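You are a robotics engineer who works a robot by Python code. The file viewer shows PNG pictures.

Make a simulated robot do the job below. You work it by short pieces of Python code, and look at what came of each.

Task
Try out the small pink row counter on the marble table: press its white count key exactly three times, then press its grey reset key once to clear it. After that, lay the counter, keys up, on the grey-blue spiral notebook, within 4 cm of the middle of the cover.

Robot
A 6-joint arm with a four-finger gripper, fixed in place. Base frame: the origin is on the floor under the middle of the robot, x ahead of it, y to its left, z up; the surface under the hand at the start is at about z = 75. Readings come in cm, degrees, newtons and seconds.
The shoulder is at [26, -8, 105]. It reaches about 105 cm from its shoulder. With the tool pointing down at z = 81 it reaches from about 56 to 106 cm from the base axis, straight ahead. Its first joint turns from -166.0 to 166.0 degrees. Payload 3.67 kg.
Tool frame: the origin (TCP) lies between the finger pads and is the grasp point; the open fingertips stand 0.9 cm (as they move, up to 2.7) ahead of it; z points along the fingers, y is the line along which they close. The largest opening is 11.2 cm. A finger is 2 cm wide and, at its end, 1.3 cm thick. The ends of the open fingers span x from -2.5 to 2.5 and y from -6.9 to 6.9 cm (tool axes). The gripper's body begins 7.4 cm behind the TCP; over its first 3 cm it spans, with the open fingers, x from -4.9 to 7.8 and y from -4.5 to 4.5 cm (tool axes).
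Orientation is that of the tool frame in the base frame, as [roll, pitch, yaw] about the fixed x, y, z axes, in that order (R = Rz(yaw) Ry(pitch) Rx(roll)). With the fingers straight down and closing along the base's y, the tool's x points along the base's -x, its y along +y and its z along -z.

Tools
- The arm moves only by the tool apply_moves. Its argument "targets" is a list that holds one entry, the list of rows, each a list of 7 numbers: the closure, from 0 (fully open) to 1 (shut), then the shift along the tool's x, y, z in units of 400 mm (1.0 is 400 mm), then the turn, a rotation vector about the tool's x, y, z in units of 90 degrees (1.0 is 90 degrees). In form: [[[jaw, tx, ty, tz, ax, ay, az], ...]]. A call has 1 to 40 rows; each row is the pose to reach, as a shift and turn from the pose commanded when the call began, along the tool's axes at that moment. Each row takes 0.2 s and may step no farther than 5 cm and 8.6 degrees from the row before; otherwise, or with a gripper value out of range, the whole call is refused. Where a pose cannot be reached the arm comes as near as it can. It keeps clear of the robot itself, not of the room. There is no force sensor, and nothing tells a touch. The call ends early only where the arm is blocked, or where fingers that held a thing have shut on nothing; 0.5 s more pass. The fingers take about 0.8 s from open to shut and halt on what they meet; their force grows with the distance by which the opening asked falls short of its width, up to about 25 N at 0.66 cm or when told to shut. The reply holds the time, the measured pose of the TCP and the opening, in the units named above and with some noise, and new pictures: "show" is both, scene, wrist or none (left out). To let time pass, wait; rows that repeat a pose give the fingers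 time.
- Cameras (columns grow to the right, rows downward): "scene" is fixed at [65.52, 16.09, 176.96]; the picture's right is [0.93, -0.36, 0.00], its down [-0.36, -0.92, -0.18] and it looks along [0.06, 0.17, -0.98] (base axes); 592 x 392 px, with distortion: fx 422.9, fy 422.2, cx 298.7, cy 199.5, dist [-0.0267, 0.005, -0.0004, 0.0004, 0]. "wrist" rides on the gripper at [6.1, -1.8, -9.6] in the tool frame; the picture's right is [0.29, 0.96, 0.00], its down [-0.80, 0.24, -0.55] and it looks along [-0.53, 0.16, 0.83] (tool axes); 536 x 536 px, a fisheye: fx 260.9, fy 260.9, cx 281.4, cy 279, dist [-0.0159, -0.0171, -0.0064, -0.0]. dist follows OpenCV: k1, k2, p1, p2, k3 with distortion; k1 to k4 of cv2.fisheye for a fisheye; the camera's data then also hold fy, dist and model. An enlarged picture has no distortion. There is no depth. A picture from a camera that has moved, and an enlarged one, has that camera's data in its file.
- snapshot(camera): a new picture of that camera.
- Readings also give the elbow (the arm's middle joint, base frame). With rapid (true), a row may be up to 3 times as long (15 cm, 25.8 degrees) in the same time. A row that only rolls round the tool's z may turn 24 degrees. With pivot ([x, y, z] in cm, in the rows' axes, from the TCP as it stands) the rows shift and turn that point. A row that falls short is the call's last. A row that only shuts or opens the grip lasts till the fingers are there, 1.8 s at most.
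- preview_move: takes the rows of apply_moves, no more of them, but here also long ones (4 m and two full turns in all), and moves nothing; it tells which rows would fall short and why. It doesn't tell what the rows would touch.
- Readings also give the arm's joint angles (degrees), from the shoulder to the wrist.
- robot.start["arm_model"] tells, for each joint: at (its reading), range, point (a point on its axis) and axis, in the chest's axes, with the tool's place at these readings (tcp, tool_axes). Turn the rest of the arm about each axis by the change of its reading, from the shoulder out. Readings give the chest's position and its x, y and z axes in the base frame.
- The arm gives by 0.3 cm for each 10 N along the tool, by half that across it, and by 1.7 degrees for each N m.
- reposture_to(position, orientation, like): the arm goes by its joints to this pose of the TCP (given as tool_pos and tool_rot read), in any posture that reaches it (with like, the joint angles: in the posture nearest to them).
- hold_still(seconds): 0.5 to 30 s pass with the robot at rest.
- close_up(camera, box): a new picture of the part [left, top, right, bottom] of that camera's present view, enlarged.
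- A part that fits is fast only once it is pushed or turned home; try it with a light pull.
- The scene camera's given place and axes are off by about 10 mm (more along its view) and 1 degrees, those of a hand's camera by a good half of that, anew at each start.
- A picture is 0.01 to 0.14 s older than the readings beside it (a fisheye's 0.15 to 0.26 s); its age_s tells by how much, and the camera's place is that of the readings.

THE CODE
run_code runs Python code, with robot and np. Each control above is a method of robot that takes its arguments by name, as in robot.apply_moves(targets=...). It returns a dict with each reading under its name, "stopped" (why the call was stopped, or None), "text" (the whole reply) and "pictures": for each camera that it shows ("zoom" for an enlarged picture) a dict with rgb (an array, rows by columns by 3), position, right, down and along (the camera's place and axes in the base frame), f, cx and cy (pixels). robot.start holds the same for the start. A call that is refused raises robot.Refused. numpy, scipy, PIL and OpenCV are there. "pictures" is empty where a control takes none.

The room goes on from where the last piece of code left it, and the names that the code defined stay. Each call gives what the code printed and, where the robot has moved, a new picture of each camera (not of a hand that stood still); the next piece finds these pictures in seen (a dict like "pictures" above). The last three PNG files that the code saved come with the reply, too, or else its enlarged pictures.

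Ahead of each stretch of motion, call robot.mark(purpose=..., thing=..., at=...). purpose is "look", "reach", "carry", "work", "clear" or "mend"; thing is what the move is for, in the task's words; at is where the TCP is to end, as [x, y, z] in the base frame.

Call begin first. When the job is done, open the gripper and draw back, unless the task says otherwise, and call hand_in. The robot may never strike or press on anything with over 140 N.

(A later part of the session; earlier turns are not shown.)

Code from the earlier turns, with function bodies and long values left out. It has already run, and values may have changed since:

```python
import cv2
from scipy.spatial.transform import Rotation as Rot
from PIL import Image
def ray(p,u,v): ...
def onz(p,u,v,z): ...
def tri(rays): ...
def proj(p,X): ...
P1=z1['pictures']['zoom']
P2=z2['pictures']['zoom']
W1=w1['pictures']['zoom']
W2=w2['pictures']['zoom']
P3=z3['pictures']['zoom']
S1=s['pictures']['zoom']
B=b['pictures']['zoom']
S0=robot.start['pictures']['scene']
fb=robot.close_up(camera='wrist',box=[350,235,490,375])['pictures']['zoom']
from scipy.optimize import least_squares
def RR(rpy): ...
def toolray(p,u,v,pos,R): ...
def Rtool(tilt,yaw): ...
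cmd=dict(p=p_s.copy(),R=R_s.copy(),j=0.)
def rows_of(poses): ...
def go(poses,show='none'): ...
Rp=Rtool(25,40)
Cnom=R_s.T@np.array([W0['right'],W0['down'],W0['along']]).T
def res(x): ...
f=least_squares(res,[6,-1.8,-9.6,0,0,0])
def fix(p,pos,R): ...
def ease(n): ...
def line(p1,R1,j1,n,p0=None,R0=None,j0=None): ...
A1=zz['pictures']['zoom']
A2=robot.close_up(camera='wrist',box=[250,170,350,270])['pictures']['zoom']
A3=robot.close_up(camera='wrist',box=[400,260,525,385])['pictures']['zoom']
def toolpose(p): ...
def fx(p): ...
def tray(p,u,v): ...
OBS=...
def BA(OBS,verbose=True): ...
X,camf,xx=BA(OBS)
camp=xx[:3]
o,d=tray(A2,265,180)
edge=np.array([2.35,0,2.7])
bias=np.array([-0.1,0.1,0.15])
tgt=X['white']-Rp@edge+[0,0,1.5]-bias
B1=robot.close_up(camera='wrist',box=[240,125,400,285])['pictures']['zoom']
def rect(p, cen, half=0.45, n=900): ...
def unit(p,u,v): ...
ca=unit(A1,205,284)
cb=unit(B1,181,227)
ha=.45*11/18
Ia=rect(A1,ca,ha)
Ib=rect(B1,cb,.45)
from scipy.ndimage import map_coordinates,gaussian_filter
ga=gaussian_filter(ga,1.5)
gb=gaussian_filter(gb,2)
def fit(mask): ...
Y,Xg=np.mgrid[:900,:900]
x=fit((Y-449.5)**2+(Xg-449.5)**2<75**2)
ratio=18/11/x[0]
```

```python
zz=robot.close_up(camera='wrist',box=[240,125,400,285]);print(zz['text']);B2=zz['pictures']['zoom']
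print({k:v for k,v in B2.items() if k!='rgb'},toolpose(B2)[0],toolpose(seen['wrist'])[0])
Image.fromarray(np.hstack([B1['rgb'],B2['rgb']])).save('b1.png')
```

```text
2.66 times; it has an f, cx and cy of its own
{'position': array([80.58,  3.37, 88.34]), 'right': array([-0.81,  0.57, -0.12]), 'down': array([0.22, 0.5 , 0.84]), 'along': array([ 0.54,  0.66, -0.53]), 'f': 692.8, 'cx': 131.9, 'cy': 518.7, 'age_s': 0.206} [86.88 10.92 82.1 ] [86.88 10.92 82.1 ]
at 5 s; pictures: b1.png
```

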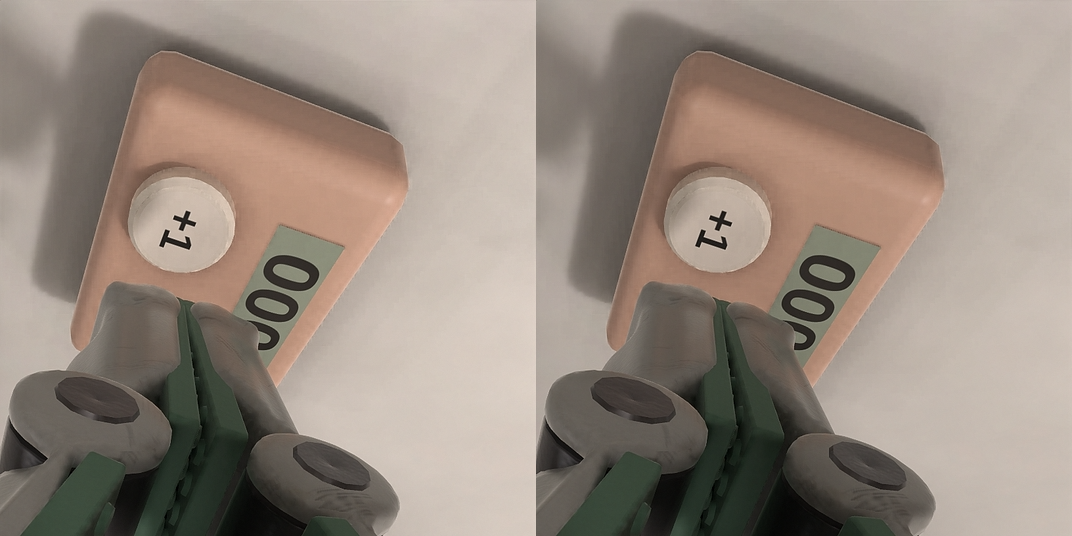

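```python
h=robot.hold_still(seconds=0.5);print(h['text'])
B2=robot.close_up(camera='wrist',box=[240,125,400,285])['pictures']['zoom']
print({k:v for k,v in B2.items() if k!='rgb'},toolpose(B2)[0])
Image.fromarray(np.hstack([B1['rgb'],B2['rgb']])).save('b1.png')
```

```text
time: 5.9
tool_pos: [86.64, 10.94, 82.19]
tool_rot: [-179.9, 24.9, -139.9]
gripper_width: 0.0
joint angles: [-19.5, 42.0, 0.0, 101.2, 33.0, 15.5, -50.8]
elbow: [55.62, 2.57, 133.97]
chest position: [26.29, 0.06, 104.95]
chest axes: [[1.0, 0.0, -0.0017], [0.0, 1.0, -0.0002], [0.0017, 0.0002, 1.0]]
{'position': array([80.56,  3.37, 88.37]), 'right': array([-0.81,  0.57, -0.12]), 'down': array([0.22, 0.5 , 0.84]), 'along': array([ 0.54,  0.66, -0.53]), 'f': 692.8, 'cx': 131.9, 'cy': 518.7, 'age_s': 0.214} [86.86 10.92 82.13]
at 6 s; pictures: scene, wrist, b1.png
```

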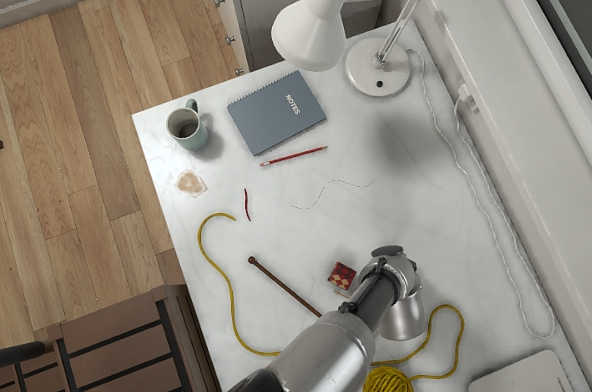

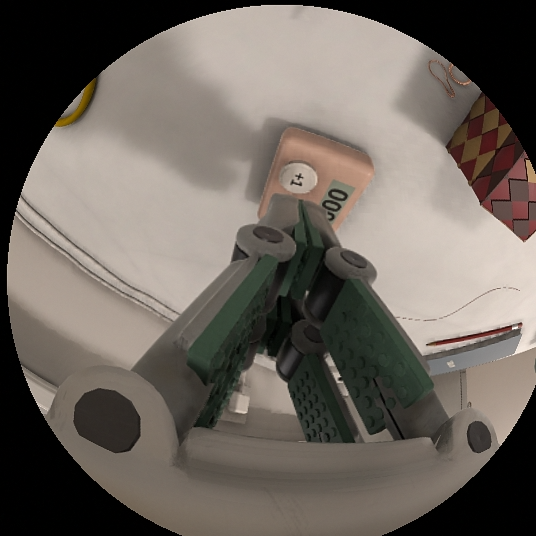

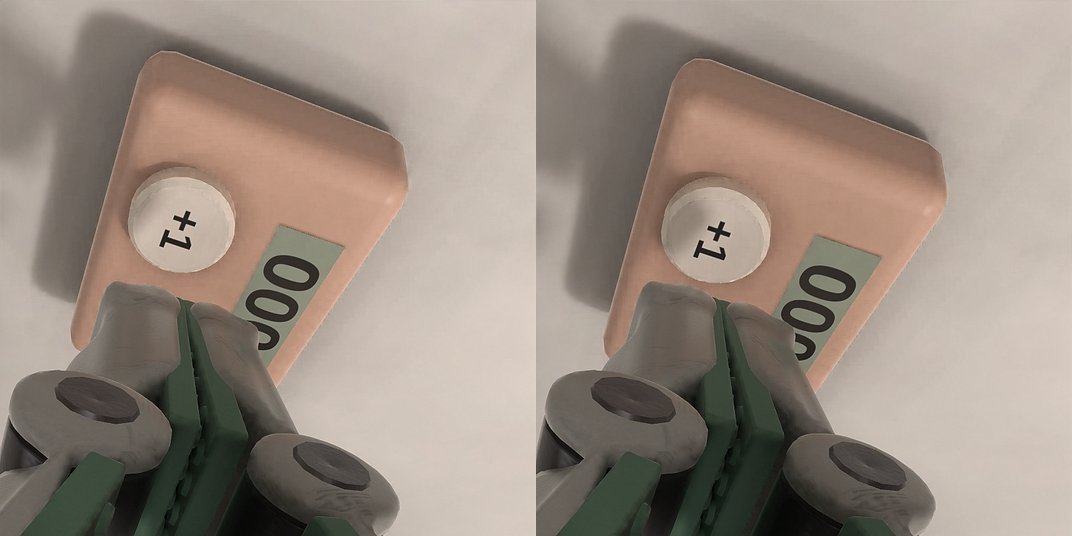

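```python
def scalefit(pa,uva,pb,uvb,maskf):
    ca=unit(pa,*uva);cb=unit(pb,*uvb)
    ga=gaussian_filter(cv2.cvtColor(rect(pa,ca,ha),cv2.COLOR_RGB2GRAY).astype('f4'),1.7);gb=gaussian_filter(cv2.cvtColor(rect(pb,cb,.45),cv2.COLOR_RGB2GRAY).astype('f4'),2)
    yy,xq=np.nonzero(maskf);v=gb[yy,xq]
    def F(x): return (x[4]+x[6]*(yy-450)/100+x[7]*(xq-450)/100)*map_coordinates(ga,[449.5+x[0]*(yy-449.5)+x[3]*(xq-449.5)+x[2],449.5+x[0]*(xq-449.5)-x[3]*(yy-449.5)+x[1]],order=1)+x[5]-v
    x=least_squares(F,[1,0,0,0,1,0,0,0],x_scale=[.01,1,1,.01,.1,10,.1,.1]).x
    return x,7.0/(18/11/x[0]-1)
print(scalefit(A1,(205,284),B2,(179,238),(Y-449.5)**2+(Xg-449.5)**2<55**2))
m=np.zeros((900,900),'u1');cv2.fillPoly(m,[np.array([[230,289],[315,388],[425,280],[410,150]])],1)
print(scalefit(A1,(205,284),B2,(179,238),m))
OBS['white'].append((B2,(179,238)));OBS['d1'].append((B2,(280,234)));OBS['d2'].append((B2,(346,258)))
X,camf,xx=BA(OBS)
print(toolpose(B2)[0],camf(B2)['position'])
```

```text
(array([  2.17, -85.52,  79.96,   0.02,  -0.63, 244.17,  -0.29,  -0.13]), np.float64(-28.660192077542973))
(array([ 1.  ,  3.19, -2.07, -0.  ,  0.72, 21.04, -0.01, -0.05]), np.float64(10.962322434331245))
cost 13.108046768119896 hand [ 5.28 -1.75 -8.46 -0.23 -0.12 -0.29] scene [-0.2   0.33  0.22  0.14 -0.18  0.35]
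[[ 0.01  0.01  0.03  0.07 -0.01  0.02]
 [ 0.08 -0.08 -0.04 -0.07 -0.04 -0.02]
 [-0.09  0.08  0.01  0.01  0.01  0.  ]]
white [86.16 10.29 77.02] [0.08 0.09 0.17]
grey [88.4  12.15 77.02] [0.09 0.1  0.18]
d1 [84.74 11.31 76.62] [0.07 0.09 0.17]
d2 [83.9  12.23 76.75] [0.06 0.09 0.15]
d3 [86.47 14.37 76.81] [0.08 0.11 0.17]
d4 [87.32 13.44 76.71] [0.08 0.11 0.18]
n1 [65.8  47.87 76.26] [0.15 0.34 0.24]
n2 [63.61 62.62 76.24] [0.17 0.46 0.28]
n3 [86.43 50.93 76.  ] [0.15 0.36 0.26]
pen [83.9  43.78 75.36] [0.13 0.31 0.24]
thr [70.03 33.07 75.05] [0.09 0.18 0.18]
darn [77.01  5.55 74.99] [0.13 0.12 0.25]
ndl [81.35  2.05 76.51] [0.14 0.11 0.25]
[86.86 10.92 82.13] [81.48  4.3  87.61]
at 6 s; pictures: none, as the robot has not moved
```

```python
camp=xx[:3];camR=Rot.from_rotvec(xx[3:6],degrees=True).as_matrix()@Cnom
edge_now=camf(B2)['position']-Rp@(camp-edge)
off=cmd['p']-edge_now      # commanded TCP = wanted edge place + off
touchW=X['white']+off;touchG=X['grey']+off
print(edge_now,touchW,touchG)
robot.mark(purpose='work',thing='white count key of the pink row counter',at=list(map(float,touchW-[0,0,.4])))
Z=np.array([0,0,1.])
r=go([(touchW+Z*h,Rp,1.) for h in (1.1,0.4,-0.15,-0.42)])
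C1=robot.close_up(camera='wrist',box=[240,125,400,285])['pictures']['zoom'];print(toolpose(C1)[0])
Image.fromarray(C1['rgb']).save('c1.png')
```

```text
[86.01 10.38 78.73] [87.03 10.81 80.2 ] [89.27 12.67 80.21]
stopped None t 6.9 pos [86.93, 10.78, 80.34] cmd [87.03 10.81 79.78] rot [-179.9, 24.9, -139.9] w 0.0 [-19.0, 44.2, 0.0, 100.3, 36.1, 14.6, -54.4]
[87.   10.83 80.23]
at 7 s; pictures: scene, wrist, c1.png
```

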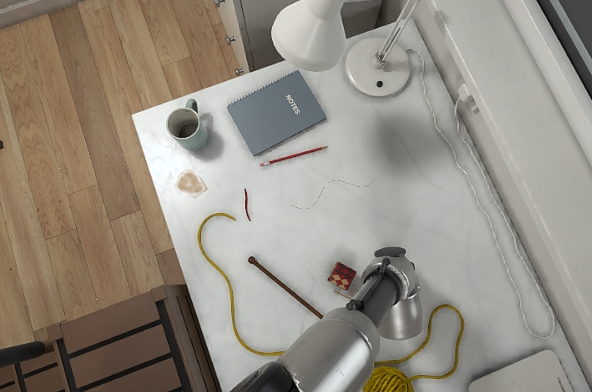

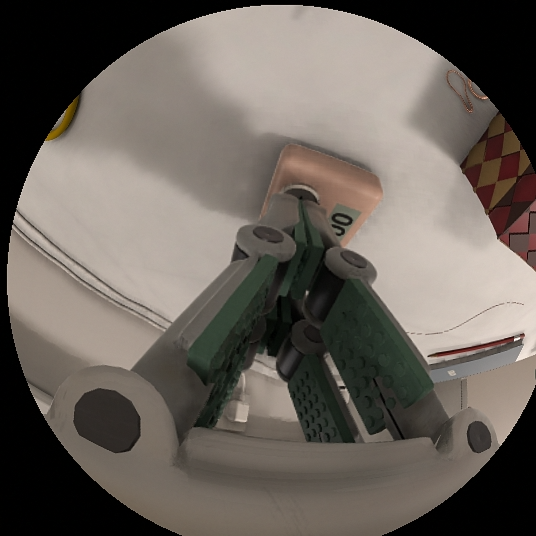

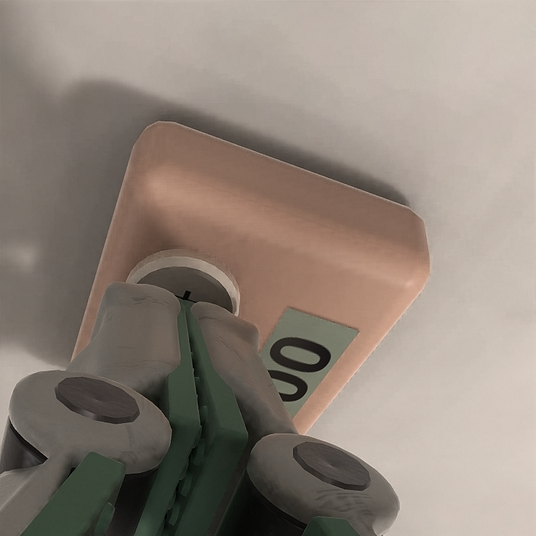

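```python
h=robot.hold_still(seconds=0.5);print(h['tool_pos'],h['tool_rot'])
C2=robot.close_up(camera='wrist',box=[240,125,400,285])['pictures']['zoom'];print(toolpose(C2)[0])
Image.fromarray(np.hstack([C1['rgb'][180:380,90:390],C2['rgb'][180:380,90:390]])).resize((1500,500),Image.LANCZOS).save('c1.png')
```

```text
[86.94, 10.78, 80.33] [-179.9, 24.8, -139.9]
[87.02 10.83 80.22]
at 7 s; pictures: scene, wrist, c1.png
```

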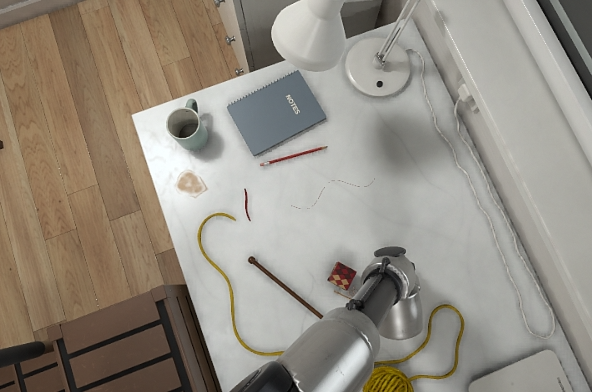

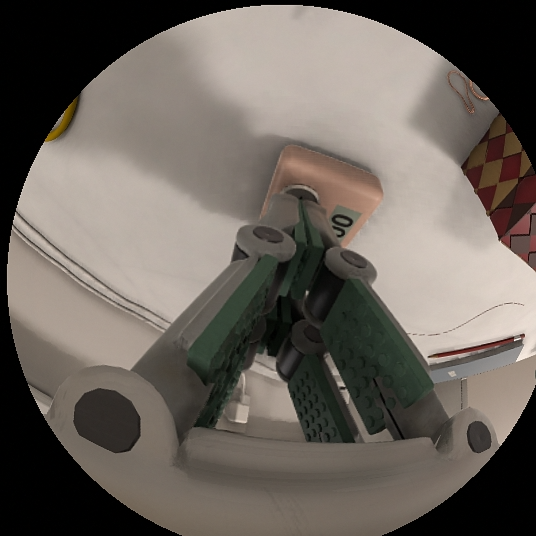

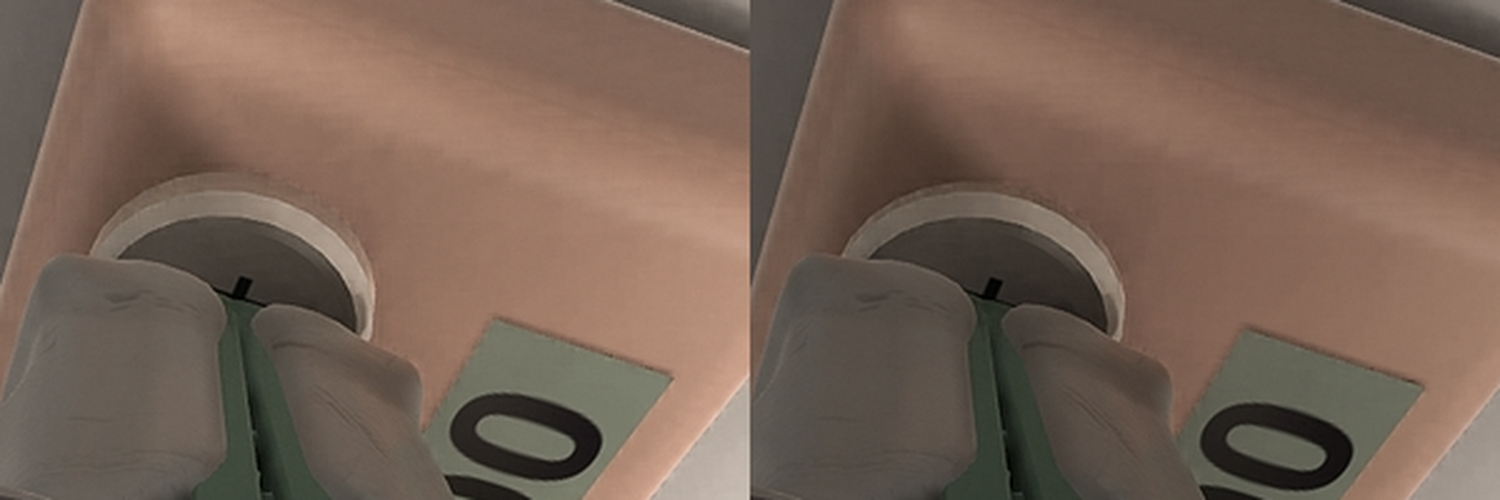

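```python
r=go([(touchW+Z*h,Rp,1.) for h in (0.6,1.9,2.5)])
D1=robot.close_up(camera='wrist',box=[240,115,400,275])['pictures']['zoom']
Image.fromarray(D1['rgb']).save('d1.png')
```

```text
stopped None t 8.4 pos [86.99, 10.51, 82.87] cmd [87.03 10.81 82.7 ] rot [-179.9, 24.9, -139.9] w 0.0 [-19.2, 41.3, 0.0, 101.2, 31.7, 16.2, -49.7]
at 8 s; pictures: scene, wrist, d1.png
```

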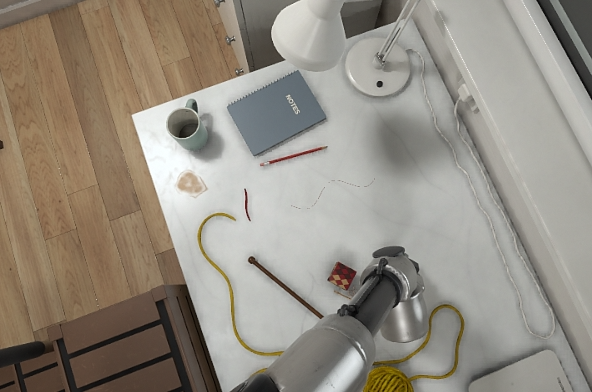

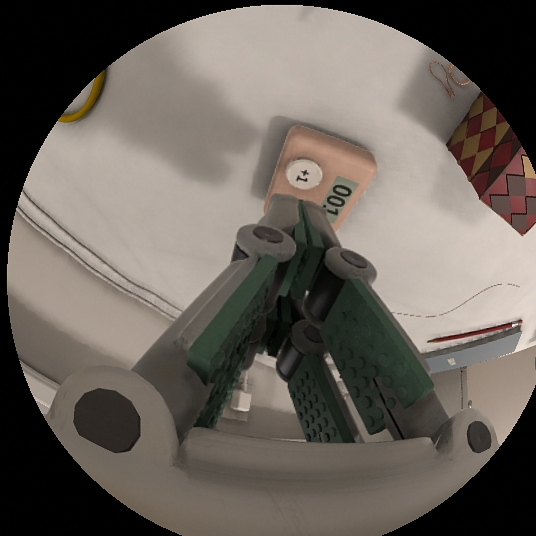

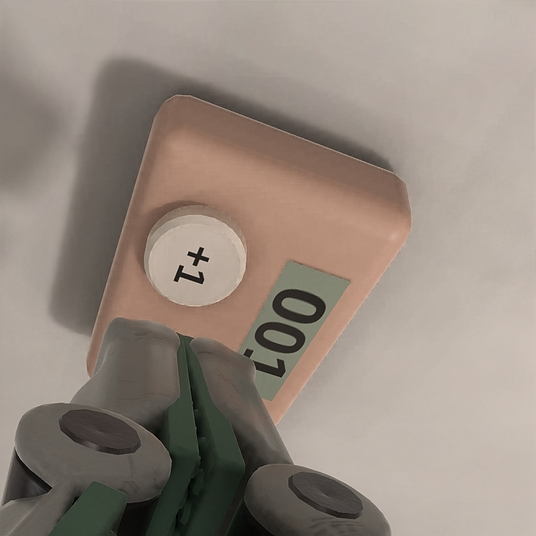

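```python
press=[1.6,0.5,-0.15,-0.40,-0.43,0.6,1.9,2.6]
r=go([(touchW+Z*h,Rp,1.) for h in press])
D2=robot.close_up(camera='wrist',box=[240,115,400,275])['pictures']['zoom']
Image.fromarray(D2['rgb']).save('d1.png')
```

```text
stopped None t 10.4 pos [87.03, 10.82, 83.06] cmd [87.03 10.81 82.8 ] rot [-179.9, 24.9, -139.9] w 0.0 [-19.4, 41.2, 0.0, 101.1, 31.2, 16.4, -49.0]
at 10 s; pictures: scene, wrist, d1.png
```

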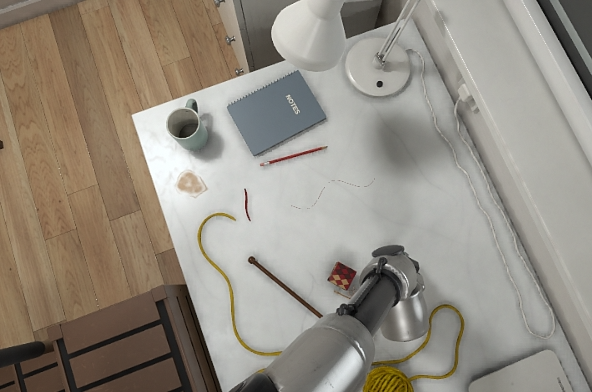

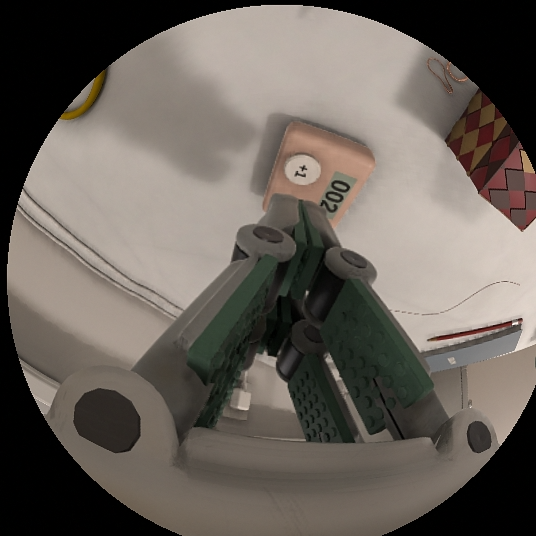

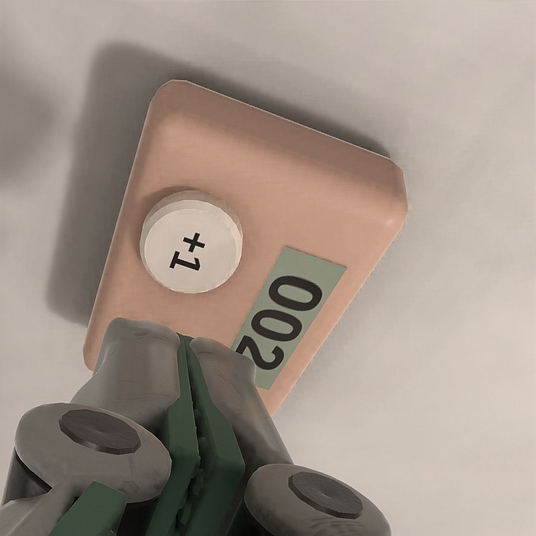

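```python
r=go([(touchW+Z*h,Rp,1.) for h in press[:-1]+[2.8]])
D3=robot.close_up(camera='wrist',box=[240,115,400,275])['pictures']['zoom']
Image.fromarray(D3['rgb']).save('d1.png')
E3=robot.close_up(camera='wrist',box=[400,60,536,260])['pictures']['zoom']
Image.fromarray(E3['rgb']).save('e3.png')
```

```text
stopped None t 12.2 pos [86.97, 10.75, 83.27] cmd [87.03 10.81 83.  ] rot [-179.9, 24.9, -139.9] w 0.0 [-19.3, 41.0, 0.0, 101.2, 31.2, 16.5, -49.0]
at 12 s; pictures: scene, wrist, d1.png, e3.png
```

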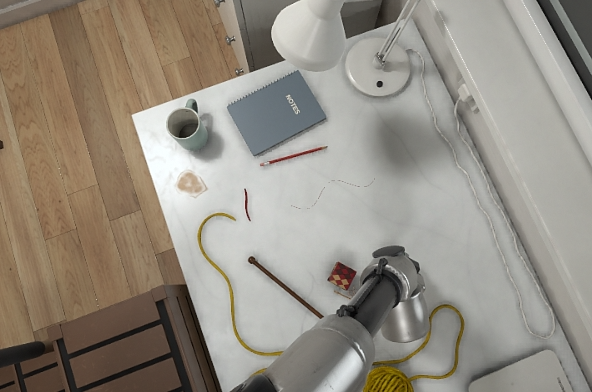

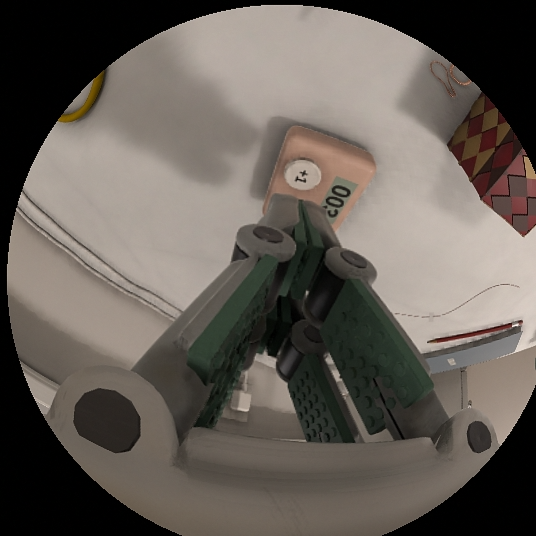

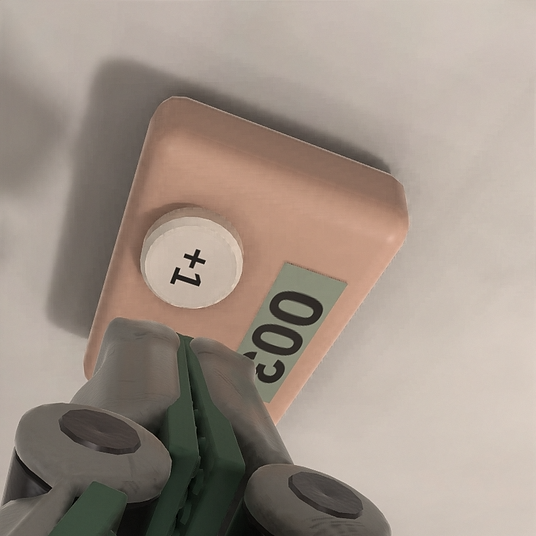

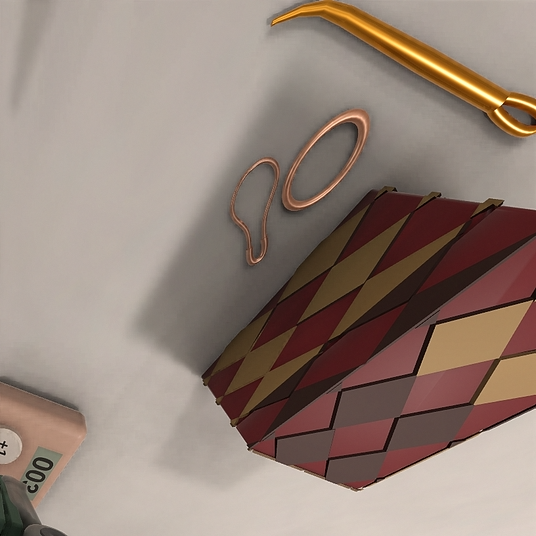

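```python
u=np.array([np.cos(np.radians(40)),np.sin(np.radians(40)),0]);v=np.cross(Z,u)
tG=touchG+0.05*u
robot.mark(purpose='work',thing='grey reset key of the pink row counter',at=list(map(float,tG-[0,0,.4])))
dv=tG-touchW
path=[touchW+dv*.25+Z*2.7,touchW+dv*.7+Z*2.3,touchW+dv*.97+Z*1.5,tG+Z*.6,tG-Z*.1,tG-Z*.38,tG-Z*.43]
r=go([(p,Rp,1.) for p in path])
G1=robot.close_up(camera='wrist',box=[240,100,400,260])['pictures']['zoom'];print(toolpose(G1)[0])
Image.fromarray(G1['rgb']).resize((1072,1072),Image.LANCZOS).save('g1.png')
```

```text
stopped None t 13.8 pos [89.23, 12.7, 80.18] cmd [89.31 12.7  79.78] rot [-179.9, 25.0, -140.0] w 0.0 [-20.4, 46.4, 0.0, 95.9, 30.2, 15.9, -47.1]
[89.32 12.78 80.34]
at 14 s; pictures: scene, wrist, g1.png
```

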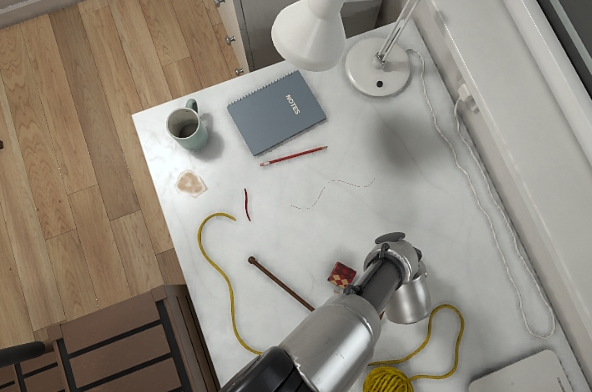

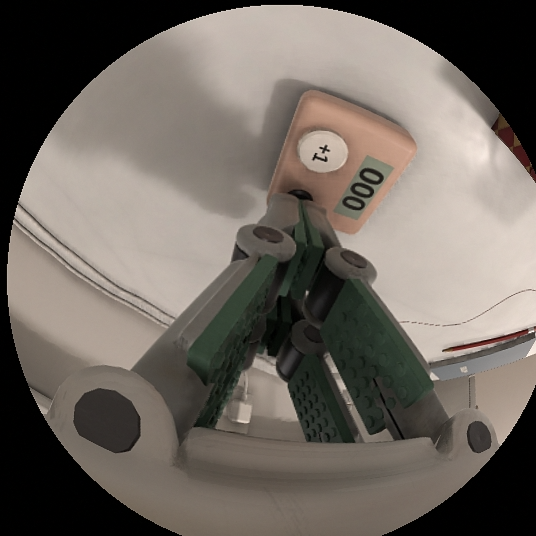

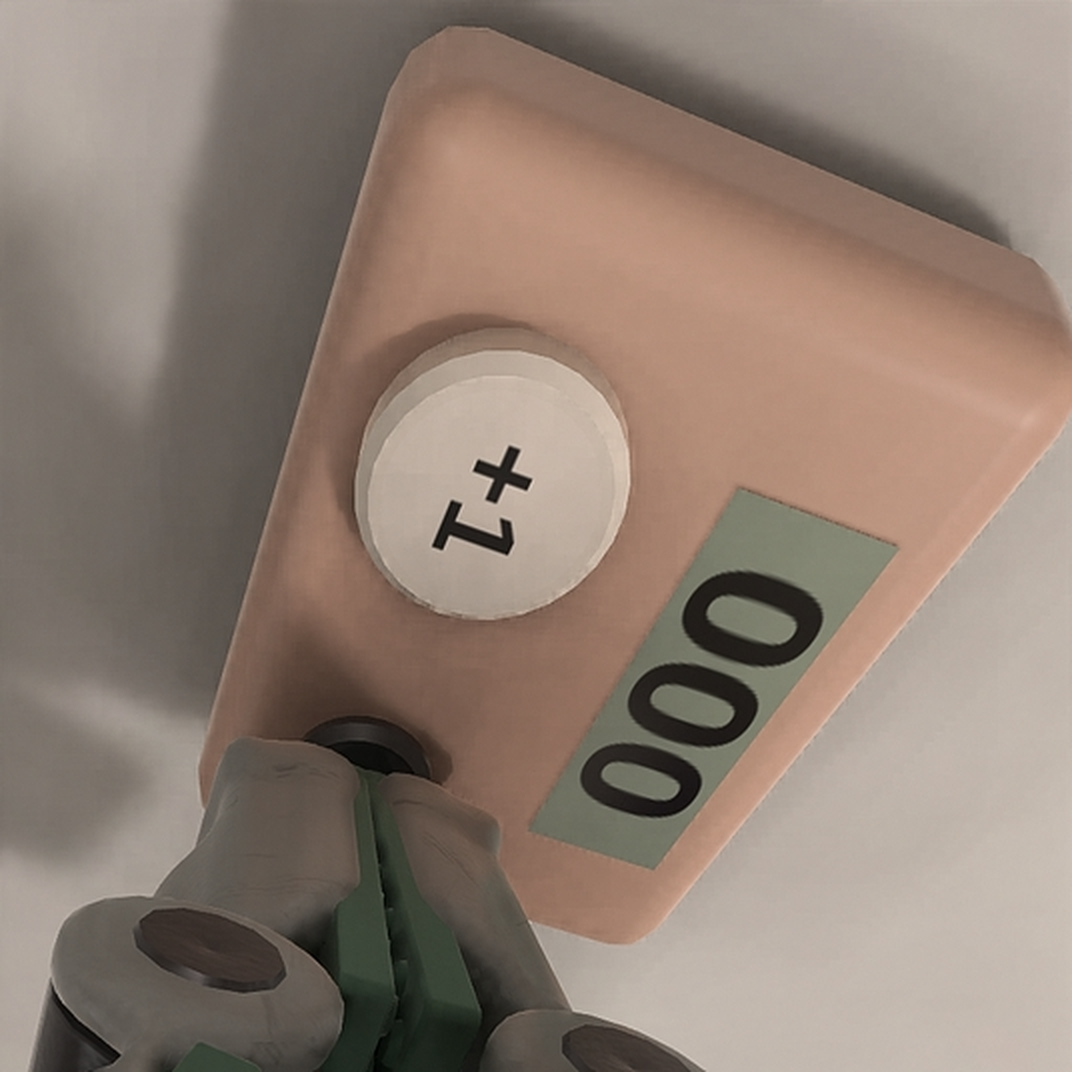

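```python
AM=robot.start['arm_model'];CH=np.array([26.15,0,104.9])
def fk(q):
    T=np.eye(4);pts=[];axs=[]
    for i in range(7):
        p=np.array(AM['point'][i]);a=np.array(AM['axis'][i])
        pts.append(T[:3,:3]@p+T[:3,3]+CH);axs.append(T[:3,:3]@a)
        if np.linalg.norm(a)>0:
            R=Rot.from_rotvec(a/np.linalg.norm(a)*(q[i]-AM['at'][i]),degrees=True).as_matrix()
            M=np.eye(4);M[:3,:3]=R;M[:3,3]=p-R@p;T=T@M
    return np.array(pts),np.array(axs),T[:3,:3]@AM['tcp']+T[:3,3]+CH,T[:3,:3]@np.array(AM['tool_axes']).T
q=r['joint angles'];pts,axs,tcp,Rt=fk(q);print(pts,axs,tcp)
SS=robot.close_up(camera='scene',box=[300,220,460,370])['pictures']['zoom']
im=cv2.resize(SS['rgb'],None,fx=2,fy=2,interpolation=cv2.INTER_CUBIC);sc=camf(SS)
def dot(X_,c,t=''):
    p=(proj(sc,X_)*2).astype(int);cv2.circle(im,tuple(map(int,p)),4,c,-1);cv2.putText(im,t,(int(p[0])+5,int(p[1])),0,.5,c,1)
for k in (-15,-10,-5,0,5,10): dot(pts[5]+axs[5]*k,(255,0,0),str(k))
for k in (5,10,15,20,23.65): dot(pts[5]+axs[6]*k,(0,0,255),str(k))
for k in (0,10,20,25.6): dot(pts[4]+axs[4]*k,(0,160,0),str(k))
Image.fromarray(im).save('arm.png');print(SS['f'])
```

```text
[[ 26.03  -7.96  90.01]
 [ 26.01  -7.96 105.01]
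 [ 34.64  -4.74 113.8 ]
 [ 57.35   3.72 131.39]
 [ 67.22   7.39 124.33]
 [ 81.41   6.27 102.  ]
 [ 83.72   8.15  95.66]] [[ 0.   -0.   -1.  ]
 [-0.35  0.94 -0.  ]
 [ 0.    0.    0.  ]
 [-0.35  0.94 -0.  ]
 [ 0.57  0.21 -0.79]
 [ 0.07  0.95  0.31]
 [ 0.33  0.27 -0.91]] [89.18 12.62 80.58]
1094.7
at 14 s; pictures: arm.png
```

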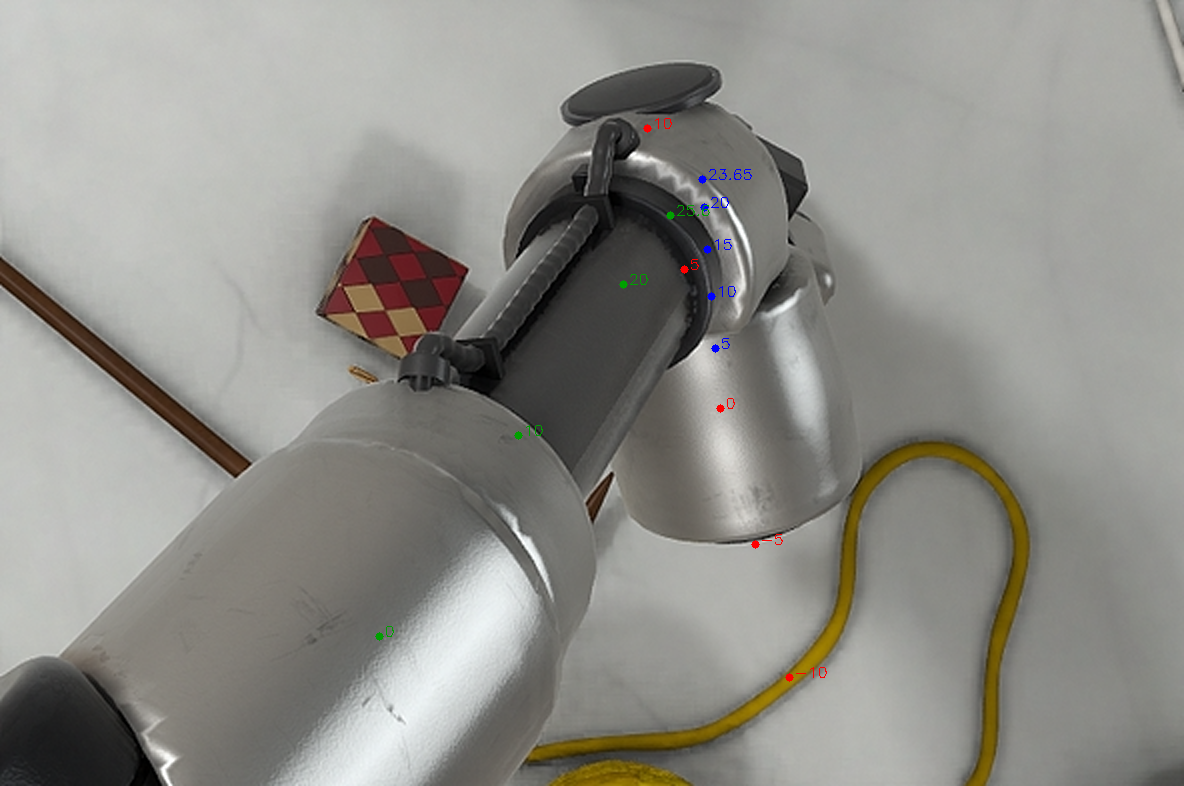

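```python
def ik(p,R,q0):
    def F(x):
        q=np.r_[x[:2],0,x[2:]];_,_,t,Rt=fk(q)
        return np.r_[t-p,Rot.from_matrix(Rt.T@R).as_rotvec(degrees=True)]
    g=least_squares(F,np.r_[q0[:2],q0[3:]]);return np.r_[g.x[:2],0,g.x[2:]],g.cost
nb=np.array([onz(camf(P2),*uv,76.15) for uv in [(135,155),(353,45),(437,188),(218,305)]]);nbc=nb.mean(0);print(nb,nbc)
rim=np.array([onz(camf(S1),*uv,107) for uv in [(118,90),(130,135),(175,173),(235,188),(285,168),(310,105),(135,45)]]);print(rim)
g=least_squares(lambda x:np.linalg.norm(rim[:,:2]-x[:2],axis=1)-x[2],[82,55,6]);lc=g.x;print(lc)
th=np.linspace(0,2*np.pi,40)
lamp=np.vstack([np.c_[lc[0]+rr*np.cos(th),lc[1]+rr*np.sin(th),np.full(40,z)] for rr,z in [(lc[2],106),(lc[2],108),(lc[2]-1.5,112),(lc[2]-3,116),(3,122),(3,106)]])
def segd(P,a,b):
    t=np.clip((P-a)@(b-a)/((b-a)@(b-a)),0,1);return np.linalg.norm(P-a-t[:,None]*(b-a),axis=1).min()
def clear(q):
    pts,axs,t,Rt=fk(q)
    return min(segd(lamp,pts[5]-4*axs[5],pts[5]+9*axs[5])-5,segd(lamp,pts[4],pts[4]+25.6*axs[4])-5.5,segd(lamp,pts[5],t)-5)
for tilt in (15,18,20,22,25):
    for yaw in (10,25,40,55):
        R=Rtool(tilt,yaw);p=nbc+Z*.3-R@np.array([2.5,0,2.6]);uu=np.array([np.cos(np.radians(yaw)),np.sin(np.radians(yaw)),0]);p=p-uu*1.3
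        qq,c=ik(p,R,np.array([-55,60,0,50,0,45,0.]));print(tilt,yaw,p,qq.round(0),round(c,3),round(clear(qq),1))
```

```text
[[63.69 62.71 76.15]
 [84.44 65.48 76.15]
 [86.39 50.88 76.15]
 [65.76 47.88 76.15]] [75.07 56.74 76.15]
[[ 76.51  58.93 107.  ]
 [ 76.09  55.4  107.  ]
 [ 78.    51.6  107.  ]
 [ 81.48  49.08 107.  ]
 [ 85.27  49.23 107.  ]
 [ 88.69  53.04 107.  ]
 [ 78.85  61.78 107.  ]]
[82.84 56.02  6.88]
15 10 [75.5  56.82 79.61] [-61.  70.   0.  49. -15.  52.  59.] 0.0 -0.9
15 25 [75.47 56.93 79.61] [-60.  68.   0.  53. -12.  47.  42.] 0.0 -0.8
15 40 [75.41 57.02 79.61] [-59.  67.   0.  54.  -7.  45.  23.] 0.0 -0.7
15 55 [75.32 57.1  79.61] [-58.  67.   0.  53.  -1.  45.   4.] 0.0 -0.5
18 10 [75.34 56.79 79.7 ] [-61.  68.   0.  54. -19.  48.  63.] 0.0 0.1
18 25 [75.32 56.86 79.7 ] [-60.  66.   0.  58. -15.  42.  46.] 0.0 0.2
18 40 [75.28 56.92 79.7 ] [-59.  65.   0.  59.  -9.  39.  26.] 0.0 0.3
18 55 [75.22 56.96 79.7 ] [-58.  65.   0.  58.  -1.  39.   4.] 0.0 0.6
20 10 [75.22 56.77 79.75] [-62.  67.   0.  58. -22.  45.  66.] 0.0 0.9
20 25 [75.21 56.81 79.75] [-61.  65.   0.  62. -19.  38.  49.] 0.0 0.9
20 40 [75.19 56.84 79.75] [-59.  64.   0.  63. -11.  35.  28.] 0.0 1.0
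20 55 [75.16 56.87 79.75] [-58.  64.   0.  61.  -2.  35.   4.] 0.0 1.3
22 10 [75.11 56.75 79.8 ] [-62.  66.   0.  61. -26.  42.  70.] 0.0 1.7
22 25 [75.11 56.76 79.8 ] [-61.  64.   0.  65. -22.  35.  53.] 0.0 1.6
22 40 [75.1  56.77 79.8 ] [-60.  63.   0.  66. -14.  31.  30.] 0.0 1.7
22 55 [75.09 56.78 79.8 ] [-58.  63.   0.  64.  -2.  31.   5.] 0.0 2.2
25 10 [74.94 56.72 79.86] [-63.  65.   0.  65. -32.  39.  76.] 0.0 2.9
25 25 [74.95 56.68 79.86] [-61.  62.   0.  70. -30.  30.  60.] 0.0 2.7
25 40 [74.97 56.65 79.86] [-60.  61.   0.  71. -20.  25.  36.] 0.0 2.8
25 55 [74.99 56.63 79.86] [-58.  61.   0.  69.  -3.  25.   5.] 0.0 3.4
at 14 s; pictures: none, as the robot has not moved
```

```python
WS=seen['wrist']
print('box top corner',tri([ray(fx(E3),248,449),ray(camf(P3),238,150)]),tri([ray(fx(E3),358,490),ray(camf(P3),194,126)]),'bottom',onz(fx(E3),202,378,75))
bx=np.array([onz(camf(P3),*uv,80) for uv in [(194,126),(238,150),(214,196),(170,172)]]);print(bx)
cc=np.array([86.3,11.8,75.0])
print('box uv',(bx-cc)@u,(bx-cc)@v)
for tilt in (25,28,30):
    R=Rtool(tilt,40);p=cc-0.7*u+Z*.3-R@np.array([2.5,0,2.6])
    pts_=np.array([p+R@np.array(c) for c in [(7.8,4.5,-7.4),(7.8,4.5,-10.4),(9,4.5,-14)]]);print(tilt,p,(pts_-cc)@u,pts_[:,2])
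    for yaw in (40,50,55,60):
        R=Rtool(tilt,yaw);uu=np.array([np.cos(np.radians(yaw)),np.sin(np.radians(yaw)),0]);p=nbc+[-.8,-.4,.3]-R@np.array([2.5,0,2.6])-uu*.7
        print('  ',yaw,[round(clear(ik(p+d_,R,np.array([-55,60,0,50,0,45,0.]))[0]),1) for d_ in (0*Z,Z*1.5-uu*.5,Z*3-uu*3,Z*4.5-uu*8)])
# outline of the counter from the two near views
for nm,p,uvs in [('A1',A1,[(172,150),(103,400),(393,255),(280,468),(110,424),(262,476)]),('G1',G1,[(190,50),(103,360),(530,215),(335,455)])]:
    for uv in uvs:
        q_=onz(camf(p) if nm=='A1' else fx(p),*uv,76.45)-cc;print(nm,uv,round(q_@u,2),round(q_@v,2))
for z in (75,75.2,75.4):
    print(z,(onz(camf(A1),290,163,z)-cc)@u,(onz(camf(B2),280,98,z)-cc)@u)
```

```text
box top corner (array([78.19, 12.77, 80.34]), [np.float64(0.008482977462850242), np.float64(0.00848297746283626)]) (array([75.15, 16.27, 80.46]), [np.float64(0.026925035479681735), np.float64(0.02692503547967467)]) bottom [77.97 13.18 75.  ]
[[75.22 16.29 80.  ]
 [78.23 12.76 80.  ]
 [74.55  9.67 80.  ]
 [71.56 13.16 80.  ]]
box uv [ -5.6   -5.57 -10.37 -10.42] [10.56  5.92  5.92 10.52]
25 [86.66 12.1  78.71] [ -9.73 -11.   -13.61] [82.12 84.84 87.6 ]
   40 [np.float64(3.0), np.float64(2.9), np.float64(4.9), np.float64(9.5)]
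   50 [np.float64(3.4), np.float64(3.2), np.float64(5.1), np.float64(9.7)]
   55 [np.float64(3.6), np.float64(3.3), np.float64(5.3), np.float64(10.0)]
   60 [np.float64(3.8), np.float64(3.6), np.float64(5.5), np.float64(9.7)]
28 [86.52 11.98 78.77] [-10.07 -11.48 -14.23] [81.64 84.29 86.91]
   40 [np.float64(3.9), np.float64(3.9), np.float64(5.9), np.float64(10.4)]
   50 [np.float64(4.4), np.float64(4.3), np.float64(6.1), np.float64(10.4)]
   55 [np.float64(4.8), np.float64(4.6), np.float64(6.5), np.float64(11.1)]
   60 [np.float64(5.2), np.float64(5.0), np.float64(6.9), np.float64(10.7)]
30 [86.43 11.91 78.8 ] [-10.29 -11.79 -14.63] [81.31 83.91 86.43]
   40 [np.float64(4.5), np.float64(4.5), np.float64(6.5), np.float64(11.5)]
   50 [np.float64(5.0), np.float64(4.9), np.float64(6.7), np.float64(11.0)]
   55 [np.float64(5.6), np.float64(5.4), np.float64(7.3), np.float64(11.6)]
   60 [np.float64(6.2), np.float64(5.9), np.float64(7.8), np.float64(9.6)]
A1 (172, 150) -2.85 -2.45
A1 (103, 400) 2.54 -2.45
A1 (393, 255) -2.57 2.47
A1 (280, 468) 2.77 2.48
A1 (110, 424) 3.11 -2.12
A1 (262, 476) 3.16 2.15
G1 (190, 50) -2.49 -2.63
G1 (103, 360) 2.24 -2.62
G1 (530, 215) -2.21 2.38
G1 (335, 455) 2.77 2.38
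75 -2.8993983408774815 -2.8480570774457927
75.2 -2.961723371943323 -2.937881091346142
75.4 -3.024048403009166 -3.0277051052464916
at 14 s; pictures: none, as the robot has not moved
```

```python
dcmd=off+Rp@edge;print(dcmd)
Rg=Rtool(27,39.7)
cg=cc+0.05*u-0.03*v
pg=cg-0.6*u+Z*.25-Rg@np.array([2.5,0,2.6])+dcmd
robot.mark(purpose='reach',thing='pink row counter',at=list(map(float,pg)))
hov=pg+Z*3.3
j_open=1-7.2/11.2
p0=cmd['p'].copy()
def slerp(Ra,Rb,s): return Ra@Rot.from_rotvec(Rot.from_matrix(Ra.T@Rb).as_rotvec()*s).as_matrix()
path=[]
for s,zz_,j in [(0,80.7,1),(.1,81.8,.85),(.35,82.4,.55),(.65,82.5,j_open),(.9,82.3,j_open),(1,hov[2],j_open)]:
    p=p0+(hov-p0)*s;p[2]=zz_;path.append((p,slerp(Rp,Rg,s),j))
r=go(path)
H1=robot.close_up(camera='wrist',box=[170,90,430,350])['pictures']['zoom'];print(toolpose(H1)[0])
Image.fromarray(H1['rgb']).resize((1072,1072),Image.LANCZOS).save('g1.png')
```

```text
[ 0.11 -0.12 -0.25]
stopped None t 15.3 pos [86.65, 11.77, 82.14] cmd [86.82 11.97 81.75] rot [180.0, 27.2, -140.2] w 7.22 [-19.5, 42.2, 0.0, 101.1, 40.5, 14.0, -57.8]
[86.77 11.9  82.07]
at 15 s; pictures: scene, wrist, g1.png
```

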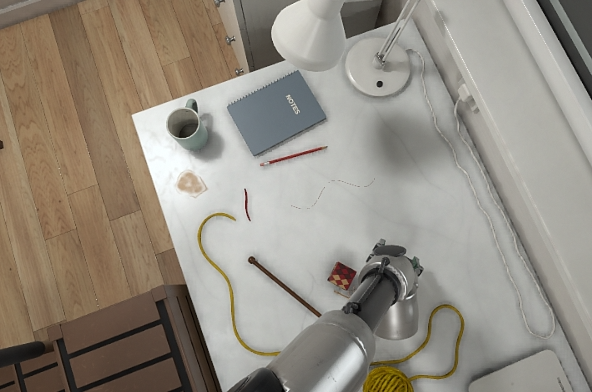

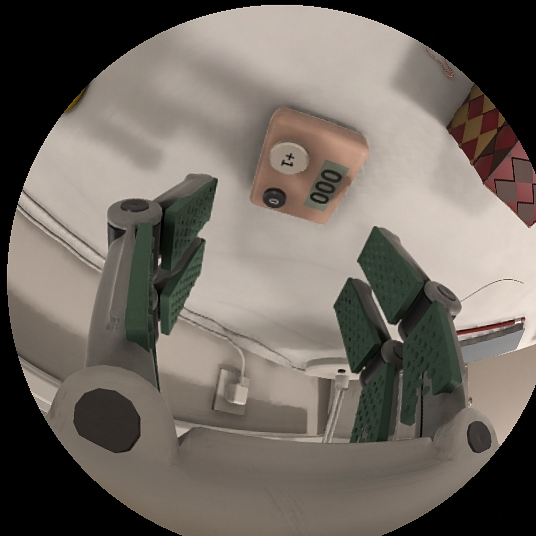

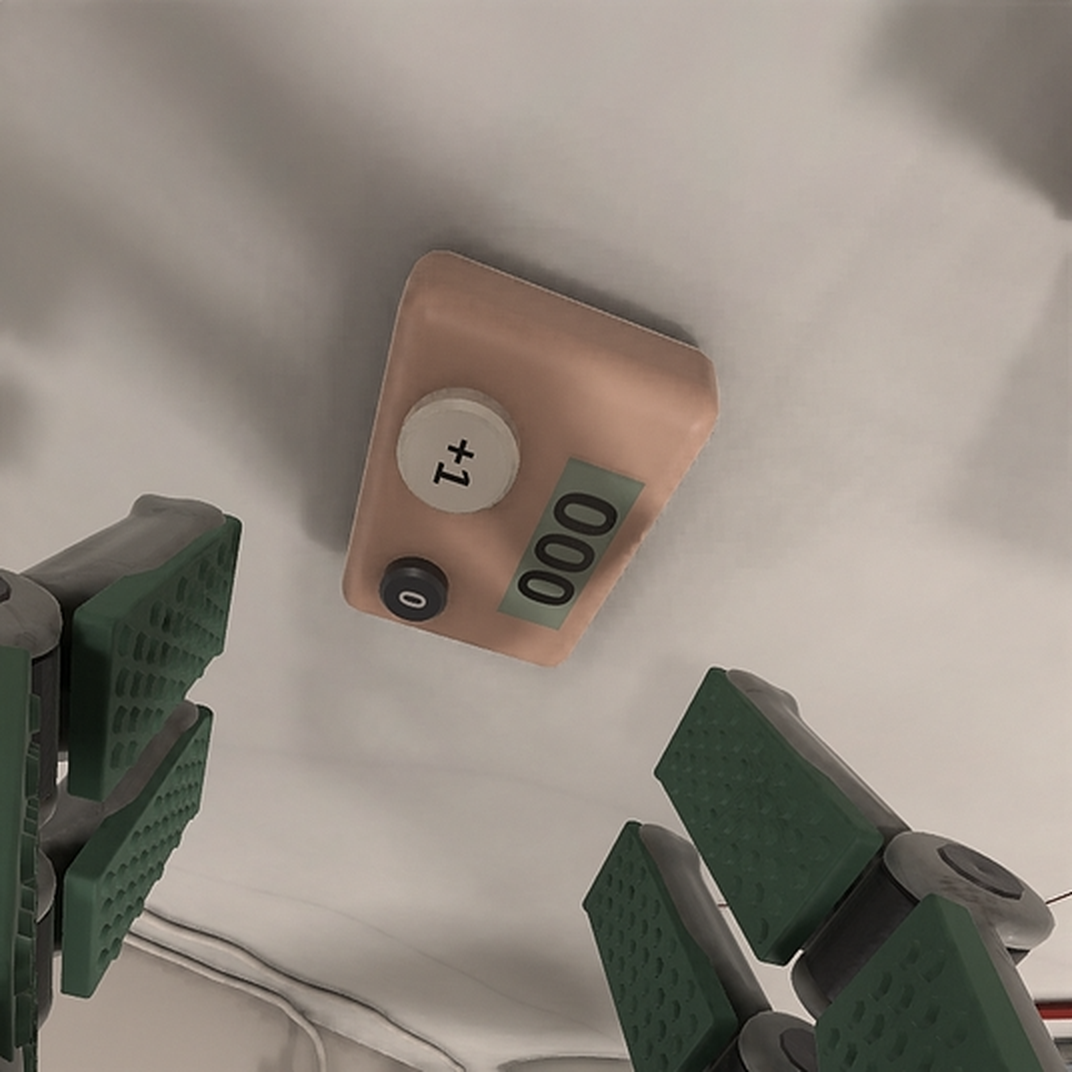

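```python
for uv,x_ in [((241,519),2.5),((222,652),.5),((213,711),-.5),((199,812),-2.5),((712,668),2.5),((654,775),.5),((627,821),-.5),((583,906),-2.5)]:
    o,d=tray(H1,uv[0]/2,uv[1]/2);print(x_,o+d*(x_-o[0])/d[0])
q_=fix(H1,np.zeros(3),Rg)
rays=[]
for n,uv in dict(white=(457,462),grey=(412,600),d1=(569,457),d2=(644,484),d3=(559,630),d4=(499,611)).items():
    o,d=ray(q_,uv[0]/2,uv[1]/2);rays.append((X[n]-o,d))
t_,e=tri(rays);print(t_,np.array(e),(t_-cg)@u,(t_-cg)@v,hov-dcmd)
```

```text
2.5 [ 2.5  -3.62  2.17]
0.5 [ 0.5  -3.61  2.24]
-0.5 [-0.5 -3.6  2.2]
-2.5 [-2.5  -3.58  2.22]
2.5 [2.5  3.55 2.07]
0.5 [0.5  3.61 2.18]
-0.5 [-0.5   3.6   2.22]
-2.5 [-2.5   3.63  2.21]
[86.76 11.94 82.42] [0.01 0.05 0.03 0.01 0.03 0.03] 0.38950228661983666 -0.16067261904559987 [86.7  12.09 82.  ]
at 15 s; pictures: none, as the robot has not moved
```

```python
pg2=pg+0.1*v
j_grip=1-3.9/11.2
path=[(pg2+Z*h,Rg,j) for h,j in [(2.5,j_open),(1.3,j_open),(.4,j_open),(0.0,1-6.4/11.2),(0,j_grip)]]
r=go(path)
H2=robot.close_up(camera='wrist',box=[190,110,410,330])['pictures']['zoom'];print(toolpose(H2)[0])
Image.fromarray(H2['rgb']).resize((1072,1072),Image.LANCZOS).save('g1.png')
```

```text
stopped None t 17.0 pos [86.6, 12.02, 78.54] cmd [86.75 12.05 78.45] rot [180.0, 27.0, -140.1] w 5.01 [-19.1, 46.0, 0.0, 99.7, 47.2, 12.6, -65.2]
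[86.59 12.04 78.68]
at 17 s; pictures: scene, wrist, g1.png
```

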